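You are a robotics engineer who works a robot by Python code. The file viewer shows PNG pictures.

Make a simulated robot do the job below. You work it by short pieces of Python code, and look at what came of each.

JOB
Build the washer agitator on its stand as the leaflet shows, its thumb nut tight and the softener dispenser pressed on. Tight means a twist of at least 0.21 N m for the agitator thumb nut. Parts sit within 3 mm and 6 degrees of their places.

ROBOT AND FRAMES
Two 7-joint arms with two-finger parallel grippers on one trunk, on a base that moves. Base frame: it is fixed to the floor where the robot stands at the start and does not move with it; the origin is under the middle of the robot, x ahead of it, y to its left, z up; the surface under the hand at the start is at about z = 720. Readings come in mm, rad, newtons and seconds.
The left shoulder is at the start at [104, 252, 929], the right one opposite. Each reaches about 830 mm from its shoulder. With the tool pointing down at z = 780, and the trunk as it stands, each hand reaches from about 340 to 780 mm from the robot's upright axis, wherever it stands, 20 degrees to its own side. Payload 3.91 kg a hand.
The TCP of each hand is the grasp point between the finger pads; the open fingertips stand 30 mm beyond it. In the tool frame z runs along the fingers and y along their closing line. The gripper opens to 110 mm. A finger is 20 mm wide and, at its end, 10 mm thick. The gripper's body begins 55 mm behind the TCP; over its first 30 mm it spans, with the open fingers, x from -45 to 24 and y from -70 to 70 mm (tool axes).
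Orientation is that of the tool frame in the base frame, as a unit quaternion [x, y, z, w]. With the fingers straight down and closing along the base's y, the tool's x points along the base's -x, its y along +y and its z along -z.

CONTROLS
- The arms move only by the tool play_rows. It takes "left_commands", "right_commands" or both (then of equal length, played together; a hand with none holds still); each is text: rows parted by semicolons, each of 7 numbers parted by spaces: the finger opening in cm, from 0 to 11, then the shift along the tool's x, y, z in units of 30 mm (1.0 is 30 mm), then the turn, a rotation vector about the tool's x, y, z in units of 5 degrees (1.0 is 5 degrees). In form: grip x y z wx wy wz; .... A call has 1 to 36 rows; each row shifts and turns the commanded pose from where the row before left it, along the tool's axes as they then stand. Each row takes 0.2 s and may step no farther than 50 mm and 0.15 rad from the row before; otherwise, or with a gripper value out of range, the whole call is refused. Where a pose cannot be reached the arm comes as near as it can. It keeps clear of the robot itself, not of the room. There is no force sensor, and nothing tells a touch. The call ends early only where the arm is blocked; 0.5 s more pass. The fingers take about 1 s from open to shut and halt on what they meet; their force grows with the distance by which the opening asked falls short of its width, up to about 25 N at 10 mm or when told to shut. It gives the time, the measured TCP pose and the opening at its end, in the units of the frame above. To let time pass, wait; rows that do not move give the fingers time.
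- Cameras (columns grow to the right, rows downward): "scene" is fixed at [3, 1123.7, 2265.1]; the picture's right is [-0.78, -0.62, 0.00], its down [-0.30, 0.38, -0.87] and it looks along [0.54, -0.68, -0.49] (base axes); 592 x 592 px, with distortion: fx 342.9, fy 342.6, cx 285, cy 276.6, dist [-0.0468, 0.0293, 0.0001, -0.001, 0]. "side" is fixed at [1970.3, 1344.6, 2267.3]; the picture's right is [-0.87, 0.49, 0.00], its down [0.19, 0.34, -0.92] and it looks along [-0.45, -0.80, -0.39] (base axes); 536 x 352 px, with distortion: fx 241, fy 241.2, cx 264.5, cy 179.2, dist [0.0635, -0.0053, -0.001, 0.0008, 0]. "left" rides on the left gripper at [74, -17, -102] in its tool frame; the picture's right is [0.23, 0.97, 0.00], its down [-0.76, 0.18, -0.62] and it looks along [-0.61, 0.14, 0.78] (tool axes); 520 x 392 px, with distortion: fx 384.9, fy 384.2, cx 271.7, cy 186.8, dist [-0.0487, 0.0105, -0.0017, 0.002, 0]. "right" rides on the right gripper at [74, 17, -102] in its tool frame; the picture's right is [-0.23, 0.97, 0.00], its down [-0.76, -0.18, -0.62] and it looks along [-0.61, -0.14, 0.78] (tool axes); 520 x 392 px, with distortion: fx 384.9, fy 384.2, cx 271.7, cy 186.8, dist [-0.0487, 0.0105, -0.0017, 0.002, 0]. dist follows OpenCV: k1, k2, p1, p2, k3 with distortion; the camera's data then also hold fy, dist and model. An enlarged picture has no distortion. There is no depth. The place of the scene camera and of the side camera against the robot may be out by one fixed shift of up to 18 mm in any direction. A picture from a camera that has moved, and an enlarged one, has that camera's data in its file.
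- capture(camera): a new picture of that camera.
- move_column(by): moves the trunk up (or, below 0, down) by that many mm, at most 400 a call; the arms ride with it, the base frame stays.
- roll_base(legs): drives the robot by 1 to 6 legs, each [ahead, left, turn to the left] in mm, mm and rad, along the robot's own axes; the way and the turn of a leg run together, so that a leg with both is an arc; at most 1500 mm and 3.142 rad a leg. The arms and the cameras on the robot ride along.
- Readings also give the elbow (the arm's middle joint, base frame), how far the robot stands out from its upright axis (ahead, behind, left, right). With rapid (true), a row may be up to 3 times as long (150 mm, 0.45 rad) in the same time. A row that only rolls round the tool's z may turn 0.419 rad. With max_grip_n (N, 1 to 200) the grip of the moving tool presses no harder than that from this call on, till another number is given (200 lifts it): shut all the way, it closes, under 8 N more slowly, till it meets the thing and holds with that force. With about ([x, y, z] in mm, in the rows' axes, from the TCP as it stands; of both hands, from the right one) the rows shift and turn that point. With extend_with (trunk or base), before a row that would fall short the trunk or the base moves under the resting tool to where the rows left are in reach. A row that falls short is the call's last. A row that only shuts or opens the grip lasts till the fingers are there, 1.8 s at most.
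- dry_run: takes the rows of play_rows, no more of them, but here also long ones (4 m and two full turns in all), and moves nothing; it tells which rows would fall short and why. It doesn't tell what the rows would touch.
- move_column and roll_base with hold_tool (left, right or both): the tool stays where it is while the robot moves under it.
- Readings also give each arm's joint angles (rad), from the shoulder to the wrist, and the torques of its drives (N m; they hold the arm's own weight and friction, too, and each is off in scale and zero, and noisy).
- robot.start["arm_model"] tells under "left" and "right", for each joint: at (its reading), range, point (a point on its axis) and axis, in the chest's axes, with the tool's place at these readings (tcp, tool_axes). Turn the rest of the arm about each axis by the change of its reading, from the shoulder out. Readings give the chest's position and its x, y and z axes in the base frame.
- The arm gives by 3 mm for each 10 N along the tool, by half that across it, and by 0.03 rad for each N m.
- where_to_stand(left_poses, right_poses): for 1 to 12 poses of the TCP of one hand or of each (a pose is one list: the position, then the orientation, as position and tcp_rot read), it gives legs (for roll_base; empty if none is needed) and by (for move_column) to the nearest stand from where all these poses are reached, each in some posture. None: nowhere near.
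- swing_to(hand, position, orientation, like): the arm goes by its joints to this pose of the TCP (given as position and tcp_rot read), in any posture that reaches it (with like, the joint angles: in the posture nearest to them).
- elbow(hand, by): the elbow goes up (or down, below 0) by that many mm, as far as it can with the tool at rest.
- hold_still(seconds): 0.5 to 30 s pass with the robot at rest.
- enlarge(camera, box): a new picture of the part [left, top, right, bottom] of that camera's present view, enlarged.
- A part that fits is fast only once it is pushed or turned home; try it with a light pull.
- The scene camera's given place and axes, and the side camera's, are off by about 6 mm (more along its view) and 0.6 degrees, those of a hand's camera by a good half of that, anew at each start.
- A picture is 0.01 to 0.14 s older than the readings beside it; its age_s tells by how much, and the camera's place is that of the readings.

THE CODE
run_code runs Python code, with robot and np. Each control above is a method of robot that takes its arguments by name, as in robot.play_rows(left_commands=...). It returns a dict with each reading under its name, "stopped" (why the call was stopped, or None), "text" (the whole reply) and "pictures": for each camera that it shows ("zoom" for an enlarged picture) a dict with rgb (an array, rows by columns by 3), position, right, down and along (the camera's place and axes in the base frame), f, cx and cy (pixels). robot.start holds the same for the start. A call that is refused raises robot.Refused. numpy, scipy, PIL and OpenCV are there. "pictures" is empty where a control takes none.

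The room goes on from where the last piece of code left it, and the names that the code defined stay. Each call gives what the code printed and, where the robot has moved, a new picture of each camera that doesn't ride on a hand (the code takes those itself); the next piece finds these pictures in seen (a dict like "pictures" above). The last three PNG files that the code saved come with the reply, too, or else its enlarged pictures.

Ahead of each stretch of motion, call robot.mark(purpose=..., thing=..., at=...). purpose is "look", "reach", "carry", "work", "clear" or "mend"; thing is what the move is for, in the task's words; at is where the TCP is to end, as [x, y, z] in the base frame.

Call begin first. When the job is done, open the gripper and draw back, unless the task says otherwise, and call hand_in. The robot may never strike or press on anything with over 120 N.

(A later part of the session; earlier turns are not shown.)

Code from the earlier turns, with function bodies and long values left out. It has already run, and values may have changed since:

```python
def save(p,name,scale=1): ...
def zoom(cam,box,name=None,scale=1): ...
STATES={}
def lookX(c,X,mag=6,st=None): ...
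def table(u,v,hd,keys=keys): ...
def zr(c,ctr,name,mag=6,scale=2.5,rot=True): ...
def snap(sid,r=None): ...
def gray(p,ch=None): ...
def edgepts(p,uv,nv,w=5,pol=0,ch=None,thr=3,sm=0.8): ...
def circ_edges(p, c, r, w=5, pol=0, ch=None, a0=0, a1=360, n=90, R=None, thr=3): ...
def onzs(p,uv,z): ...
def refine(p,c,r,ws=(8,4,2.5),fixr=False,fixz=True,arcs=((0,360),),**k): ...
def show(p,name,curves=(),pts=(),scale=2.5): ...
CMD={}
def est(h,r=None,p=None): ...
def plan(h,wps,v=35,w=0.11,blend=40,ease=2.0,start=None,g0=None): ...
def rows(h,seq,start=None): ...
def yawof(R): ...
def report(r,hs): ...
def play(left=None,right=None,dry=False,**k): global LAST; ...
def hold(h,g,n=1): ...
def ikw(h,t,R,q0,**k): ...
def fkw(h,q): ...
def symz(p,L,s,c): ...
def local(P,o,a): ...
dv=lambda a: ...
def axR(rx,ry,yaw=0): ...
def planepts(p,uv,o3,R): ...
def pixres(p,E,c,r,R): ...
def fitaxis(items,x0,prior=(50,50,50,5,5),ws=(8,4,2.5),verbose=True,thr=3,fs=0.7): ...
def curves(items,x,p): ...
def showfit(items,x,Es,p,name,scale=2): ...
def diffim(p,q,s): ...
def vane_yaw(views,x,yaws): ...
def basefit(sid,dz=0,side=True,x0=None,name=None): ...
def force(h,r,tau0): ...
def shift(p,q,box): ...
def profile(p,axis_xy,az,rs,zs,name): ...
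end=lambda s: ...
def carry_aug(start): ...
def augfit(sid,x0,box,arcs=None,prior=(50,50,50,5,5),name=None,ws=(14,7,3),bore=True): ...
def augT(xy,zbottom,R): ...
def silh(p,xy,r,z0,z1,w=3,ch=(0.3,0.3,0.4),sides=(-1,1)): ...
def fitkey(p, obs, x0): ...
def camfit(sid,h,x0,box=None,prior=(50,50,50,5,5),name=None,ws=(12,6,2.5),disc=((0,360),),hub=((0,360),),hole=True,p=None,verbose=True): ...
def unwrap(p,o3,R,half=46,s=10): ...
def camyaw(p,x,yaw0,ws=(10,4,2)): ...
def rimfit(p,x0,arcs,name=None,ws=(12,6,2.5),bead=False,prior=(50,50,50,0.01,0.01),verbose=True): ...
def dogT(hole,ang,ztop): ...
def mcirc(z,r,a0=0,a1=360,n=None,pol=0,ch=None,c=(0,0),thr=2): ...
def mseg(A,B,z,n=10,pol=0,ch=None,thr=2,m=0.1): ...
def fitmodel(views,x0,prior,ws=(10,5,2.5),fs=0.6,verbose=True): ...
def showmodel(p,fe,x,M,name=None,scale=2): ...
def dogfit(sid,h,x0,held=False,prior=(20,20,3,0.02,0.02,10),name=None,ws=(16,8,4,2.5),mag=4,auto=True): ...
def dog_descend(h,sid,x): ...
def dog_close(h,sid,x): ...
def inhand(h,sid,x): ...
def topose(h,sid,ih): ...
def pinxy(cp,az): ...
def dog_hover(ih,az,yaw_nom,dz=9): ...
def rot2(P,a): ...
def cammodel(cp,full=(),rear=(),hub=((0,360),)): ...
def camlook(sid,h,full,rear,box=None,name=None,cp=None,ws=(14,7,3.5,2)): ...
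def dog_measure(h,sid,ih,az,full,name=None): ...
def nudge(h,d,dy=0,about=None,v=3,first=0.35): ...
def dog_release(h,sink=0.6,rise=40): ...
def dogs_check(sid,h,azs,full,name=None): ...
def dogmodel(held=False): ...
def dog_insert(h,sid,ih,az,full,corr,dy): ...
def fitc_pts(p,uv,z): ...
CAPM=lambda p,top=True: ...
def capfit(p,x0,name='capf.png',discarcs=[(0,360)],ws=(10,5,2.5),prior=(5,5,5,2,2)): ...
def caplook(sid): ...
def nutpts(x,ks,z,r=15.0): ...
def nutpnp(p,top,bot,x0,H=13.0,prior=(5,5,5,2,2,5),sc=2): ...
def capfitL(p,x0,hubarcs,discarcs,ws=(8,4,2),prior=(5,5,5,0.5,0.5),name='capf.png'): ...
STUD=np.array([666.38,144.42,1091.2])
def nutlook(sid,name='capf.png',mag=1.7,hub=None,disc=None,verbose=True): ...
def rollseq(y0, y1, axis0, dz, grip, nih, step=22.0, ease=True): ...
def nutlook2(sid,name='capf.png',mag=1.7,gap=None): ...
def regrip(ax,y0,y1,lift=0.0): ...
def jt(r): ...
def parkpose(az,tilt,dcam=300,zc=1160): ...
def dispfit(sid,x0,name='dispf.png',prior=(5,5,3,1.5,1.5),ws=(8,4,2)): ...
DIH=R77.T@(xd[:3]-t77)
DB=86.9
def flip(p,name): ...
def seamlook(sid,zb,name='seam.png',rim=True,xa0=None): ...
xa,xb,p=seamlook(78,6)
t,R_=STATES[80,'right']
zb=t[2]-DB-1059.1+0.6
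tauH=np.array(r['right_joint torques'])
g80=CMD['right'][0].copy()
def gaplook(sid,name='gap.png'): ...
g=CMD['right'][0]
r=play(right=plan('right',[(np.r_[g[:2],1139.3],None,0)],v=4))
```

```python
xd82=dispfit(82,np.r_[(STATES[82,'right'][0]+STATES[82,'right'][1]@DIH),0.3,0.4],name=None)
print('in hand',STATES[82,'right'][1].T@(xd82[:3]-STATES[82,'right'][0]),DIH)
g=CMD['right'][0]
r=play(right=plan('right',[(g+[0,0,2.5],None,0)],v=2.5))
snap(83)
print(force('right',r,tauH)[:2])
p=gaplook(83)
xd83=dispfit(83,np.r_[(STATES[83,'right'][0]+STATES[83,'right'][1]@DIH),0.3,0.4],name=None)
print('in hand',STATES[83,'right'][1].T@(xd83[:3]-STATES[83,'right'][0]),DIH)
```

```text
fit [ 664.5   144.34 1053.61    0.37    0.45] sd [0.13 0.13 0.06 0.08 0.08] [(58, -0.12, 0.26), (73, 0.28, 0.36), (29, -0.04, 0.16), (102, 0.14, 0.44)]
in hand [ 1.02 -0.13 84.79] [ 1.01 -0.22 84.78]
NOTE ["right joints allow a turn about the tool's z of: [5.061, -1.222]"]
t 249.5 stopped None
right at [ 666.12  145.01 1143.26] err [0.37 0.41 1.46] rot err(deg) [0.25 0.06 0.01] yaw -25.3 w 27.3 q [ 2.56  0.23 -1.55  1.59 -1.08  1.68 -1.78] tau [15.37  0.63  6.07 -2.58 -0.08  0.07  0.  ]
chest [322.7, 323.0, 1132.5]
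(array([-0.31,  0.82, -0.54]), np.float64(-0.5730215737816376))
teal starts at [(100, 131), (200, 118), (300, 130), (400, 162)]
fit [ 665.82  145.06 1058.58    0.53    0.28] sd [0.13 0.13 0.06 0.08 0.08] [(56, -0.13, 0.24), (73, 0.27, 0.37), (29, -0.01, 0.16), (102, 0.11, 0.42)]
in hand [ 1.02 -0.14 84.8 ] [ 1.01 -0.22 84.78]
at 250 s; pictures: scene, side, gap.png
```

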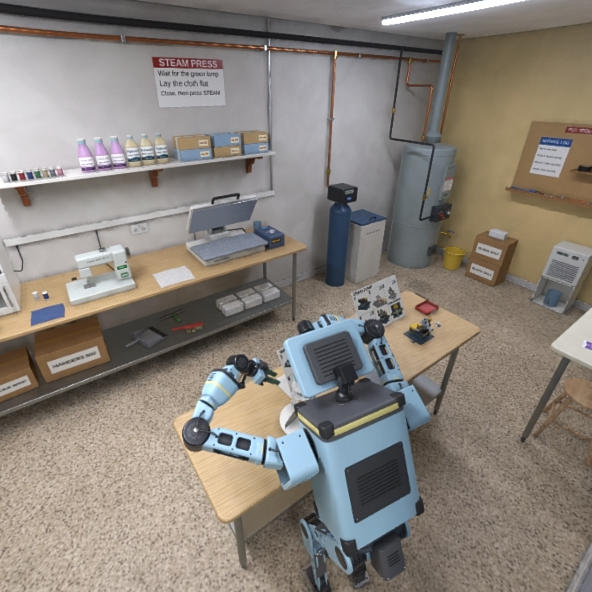

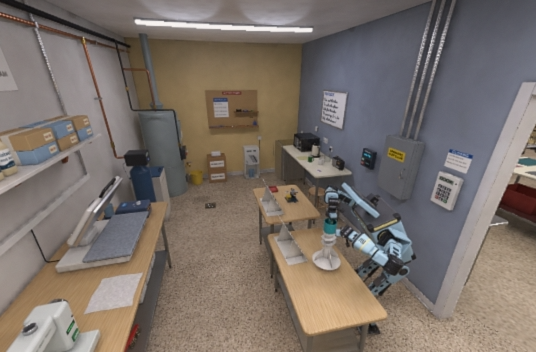

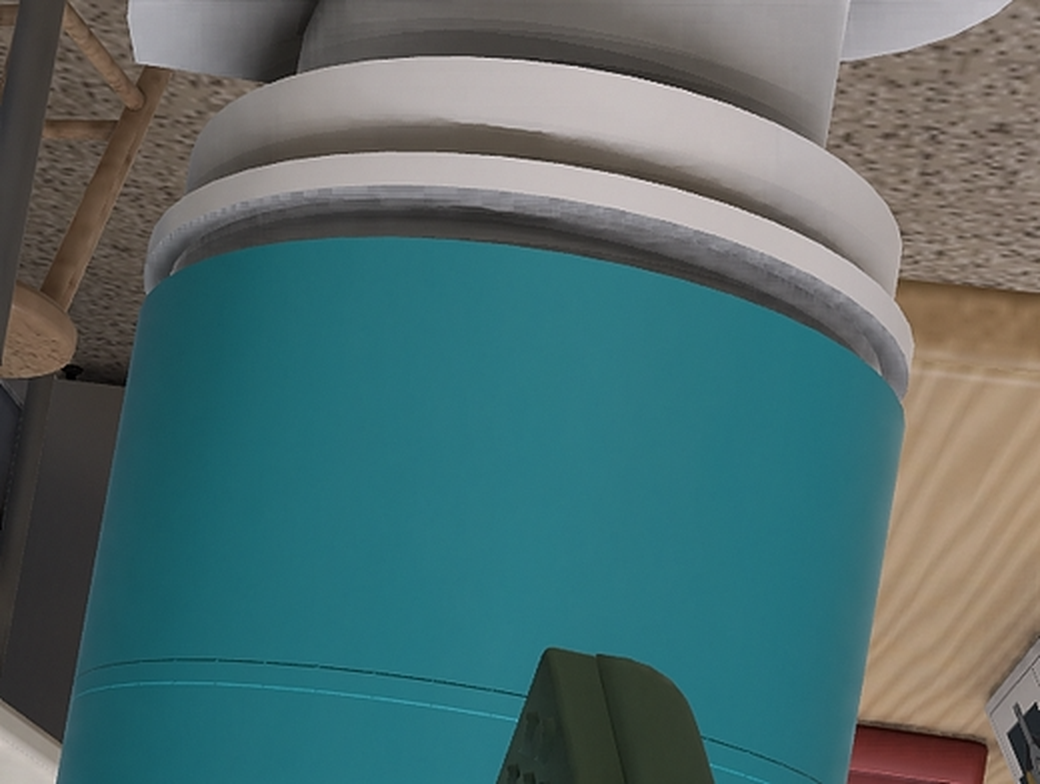

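```python
g=CMD['right'][0]
robot.mark(purpose='mend',thing='softener dispenser',at=[float(g[0]),float(g[1]),1136.5])
r=play(right=plan('right',[(np.r_[g[:2],1125.5],None,0)],v=4))
snap(84)
print(force('right',r,tauH)[:2])
p=gaplook(84)
xd=dispfit(84,np.r_[(STATES[84,'right'][0]+STATES[84,'right'][1]@DIH),0.3,0.4],name=None)
print('in hand',STATES[84,'right'][1].T@(xd[:3]-STATES[84,'right'][0]),DIH)
```

```text
NOTE ["right joints allow a turn about the tool's z of: [5.061, -1.222]"]
t 251.2 stopped None
right at [ 666.29  143.88 1137.43] err [ 0.54 -0.72 11.93] rot err(deg) [0.03 0.11 0.12] yaw -25.2 w 27.3 q [ 2.55  0.23 -1.55  1.6  -1.09  1.68 -1.77] tau [ 6.73 -1.22  0.55  0.48  0.01 -0.25  0.03]
chest [322.3, 321.7, 1133.0]
(array([ -0.24,   0.69, -21.74]), np.float64(-21.77236275267208))
teal starts at [(100, 110), (200, 94), (300, 104), (400, 135)]
fit [ 665.04  144.97 1051.71    0.27    0.45] sd [0.13 0.13 0.06 0.08 0.08] [(57, -0.17, 0.25), (73, 0.27, 0.36), (28, 0.01, 0.15), (100, 0.1, 0.4)]
in hand [ 1.02 -0.16 84.79] [ 1.01 -0.22 84.78]
at 251 s; pictures: scene, side, gap.png
```

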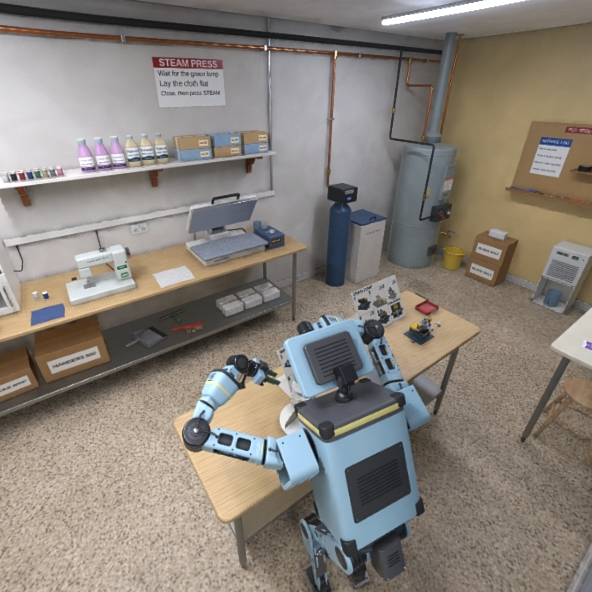

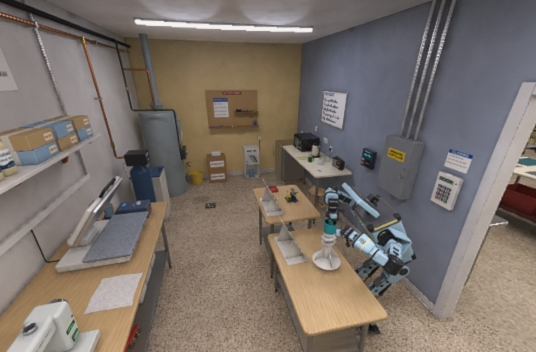

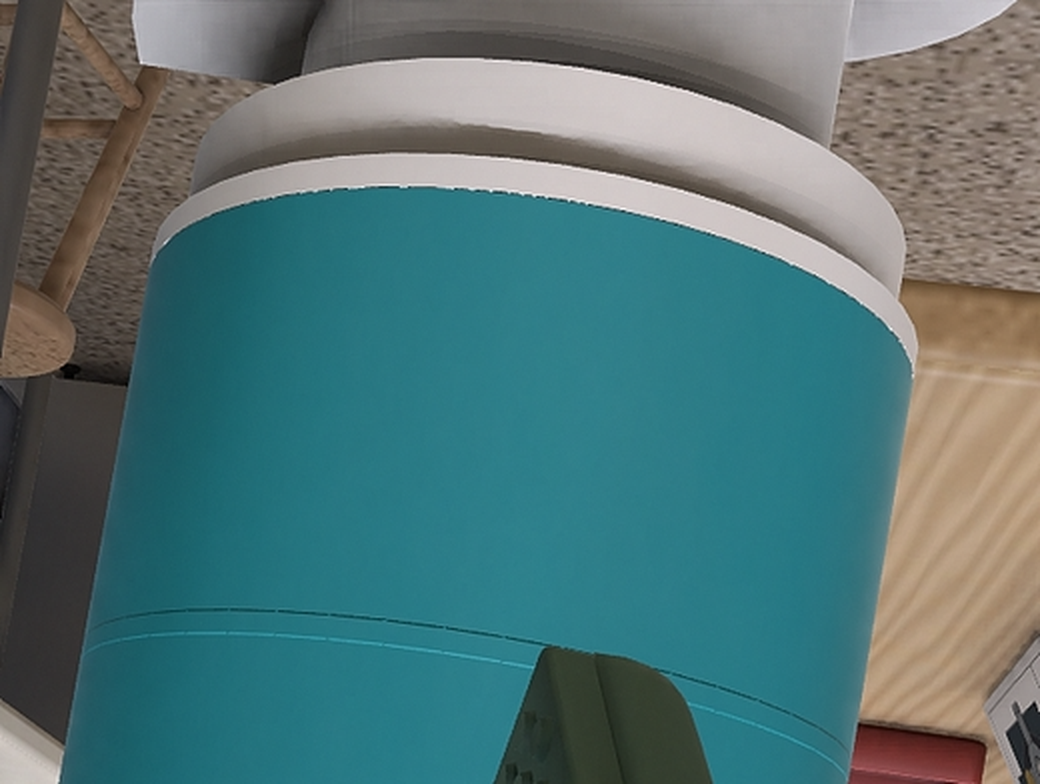

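```python
g=CMD['right'][0]
robot.mark(purpose='work',thing='softener dispenser',at=[float(g[0]),float(g[1]),1138.5])
r=play(right=plan('right',[(np.r_[g[:2],1138.5],None,0)],v=4))
snap(85)
print(force('right',r,tauH)[:2])
p=gaplook(85)
```

```text
NOTE ["right joints allow a turn about the tool's z of: [5.061, -1.222]"]
t 252.6 stopped None
right at [ 666.27  143.54 1137.64] err [ 0.52 -1.06 -0.86] rot err(deg) [0.14 0.09 0.12] yaw -25.2 w 27.3 q [ 2.55  0.23 -1.55  1.6  -1.09  1.68 -1.77] tau [16.12  1.94  7.69 -3.3   0.02  0.01  0.01]
chest [323.4, 321.3, 1132.1]
(array([-0.17, -0.2 ,  3.38]), np.float64(3.3673637935920318))
teal starts at [(100, 110), (200, 94), (300, 104), (400, 136)]
at 253 s; pictures: scene, side, gap.png
```

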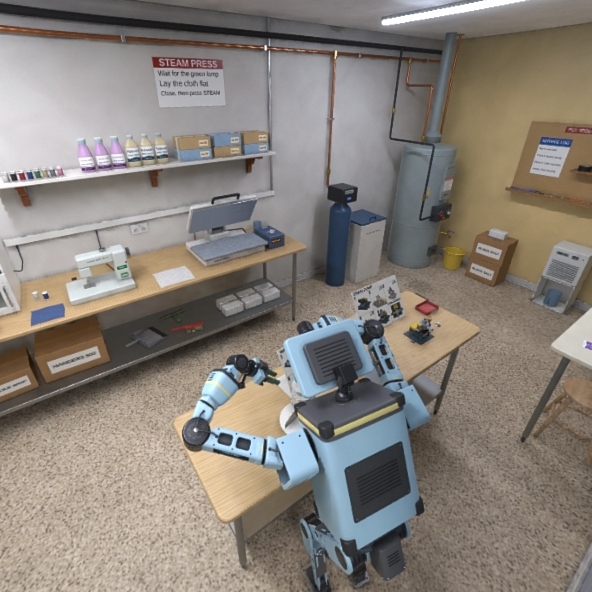

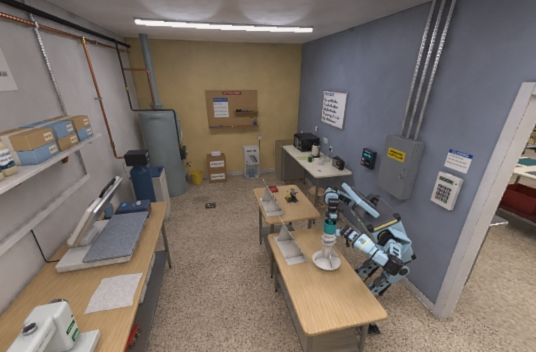

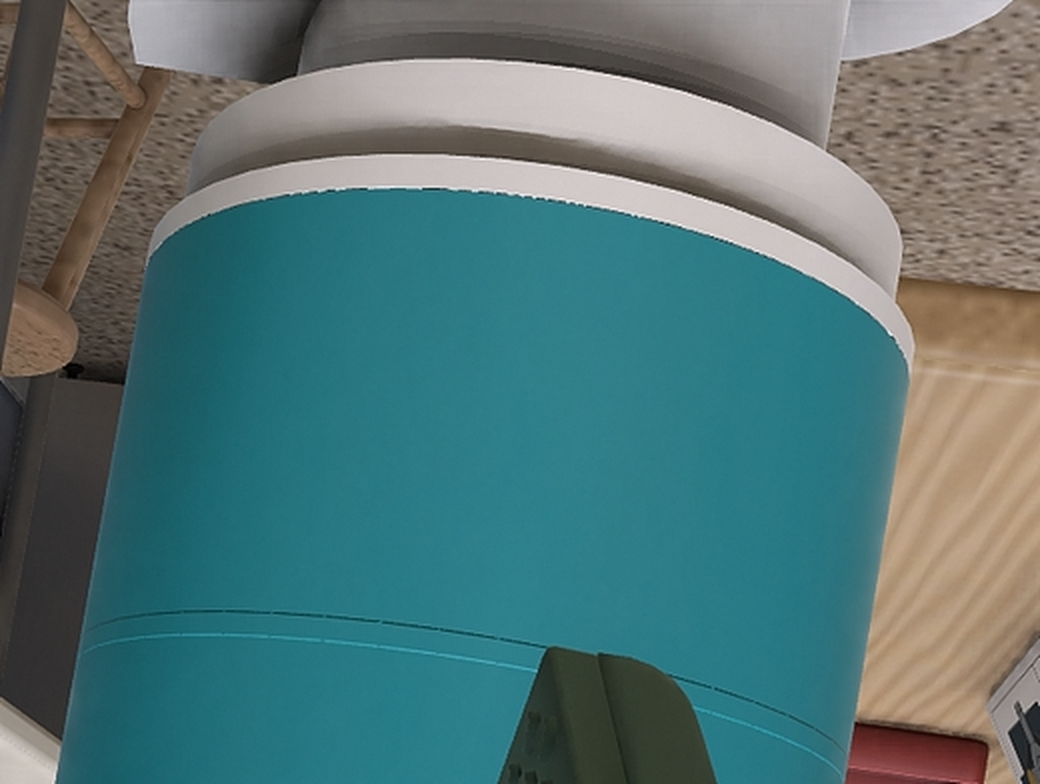

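```python
g,R=CMD['right']
endp=np.array([595.,-5.,1205.])
robot.mark(purpose='clear',thing='softener dispenser',at=[float(v) for v in endp])
s1=[(g,R,4.2)]
s2=plan('right',[(np.r_[g[:2],1212.],R,4.2),(endp,R,4.2)],v=[22,35],blend=12,start=(g,R),g0=4.2)
for s in s2: print(np.round(s[0]))
play(right=s1+s2,dry=True)
r=play(right=s1+s2)
snap(86)
p=gaplook(86)
flip(zoom('left',[170,0,480,234]),'final_l.png')
a=zoom('side',[295,205,375,280]); save(a,'final_s.png',2)
```

```text
[ 666.  145. 1144.]
[ 666.  145. 1160.]
[ 666.  145. 1182.]
[ 666.  144. 1204.]
[ 654.  120. 1211.]
[ 639.   89. 1209.]
[ 625.   57. 1208.]
[ 610.   26. 1206.]
[ 599.    3. 1205.]
[ 595.   -5. 1205.]
11 rows: every row is in reach
NOTE ["right joints allow a turn about the tool's z of: [5.061, -1.047]"]
t 255.4 stopped None
right at [ 595.25   -5.31 1205.52] err [ 0.25 -0.31  0.52] rot err(deg) [0.25 0.06 0.12] yaw -25.2 w 42.3 q [ 2.63  0.63 -1.49  1.7  -1.03  1.9  -2.  ] tau [13.31 -3.36  5.4  -2.69 -0.02  0.14 -0.01]
chest [323.7, 322.9, 1133.2]
teal starts at [(100, 106), (200, 90), (300, 101), (400, 132)]
at 255 s; pictures: scene, side, gap.png, final_l.png, final_s.png
```

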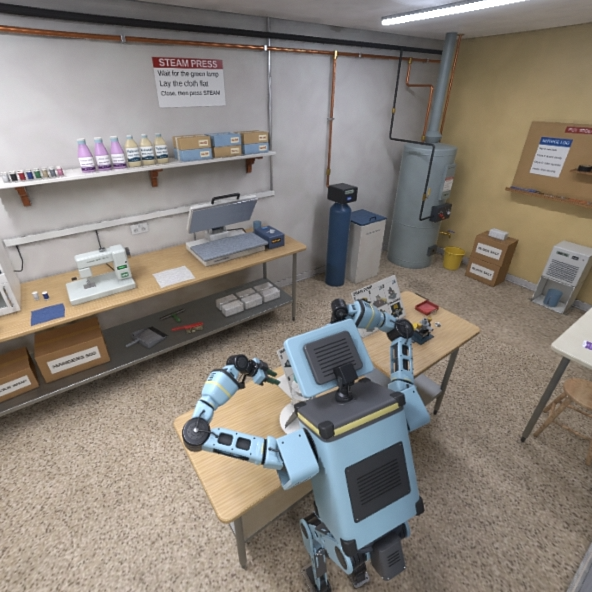

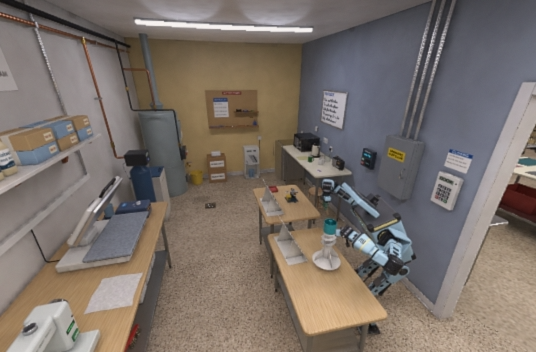

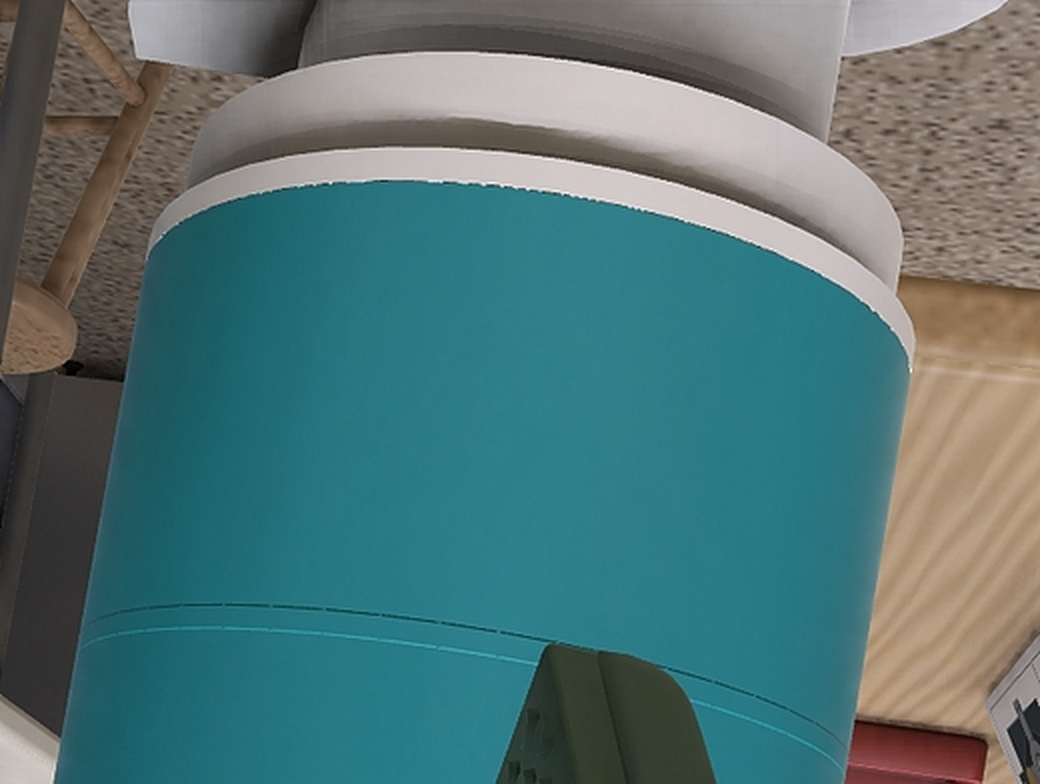

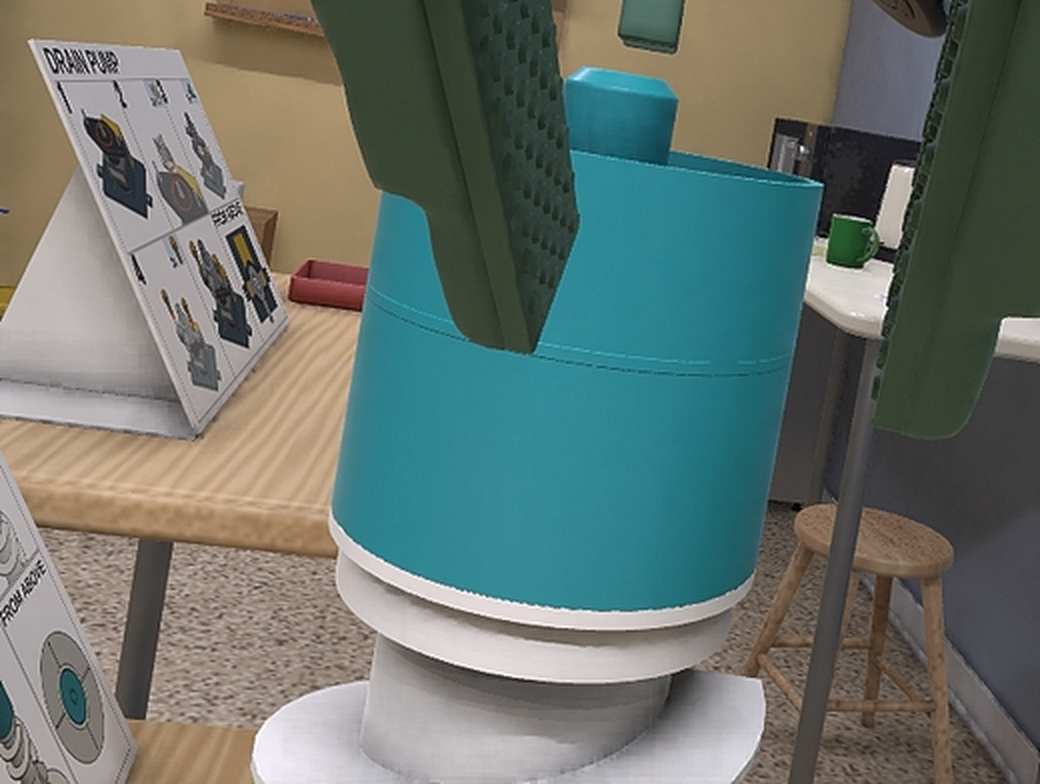

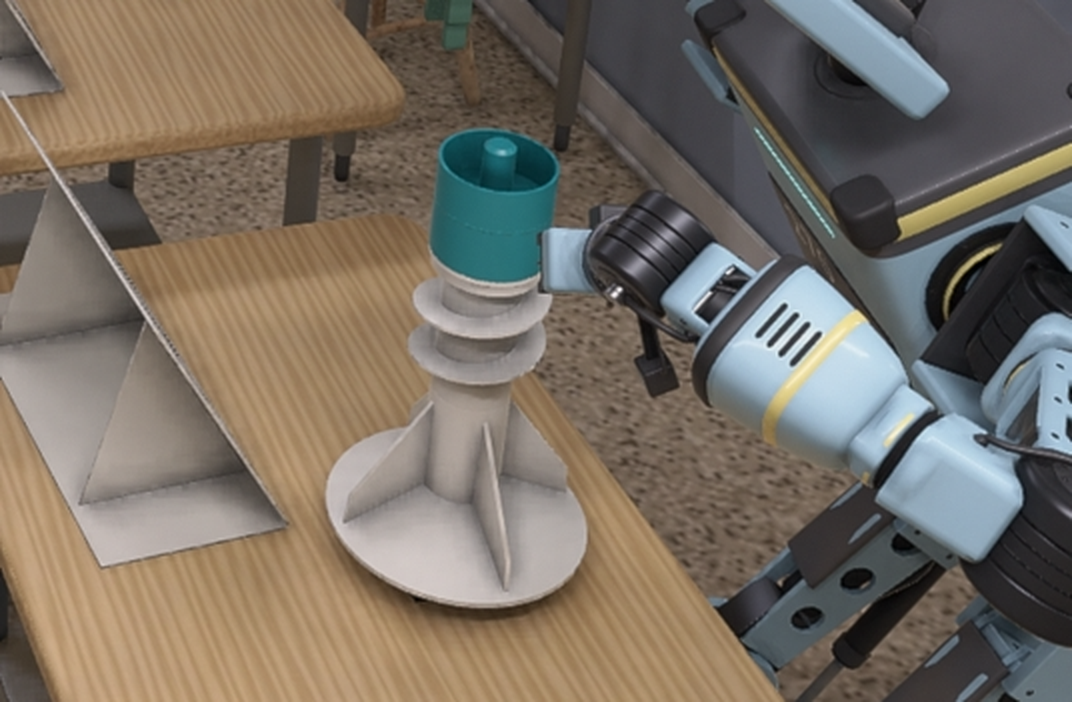

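Request:
hand_in()

```text
Handed in.
```

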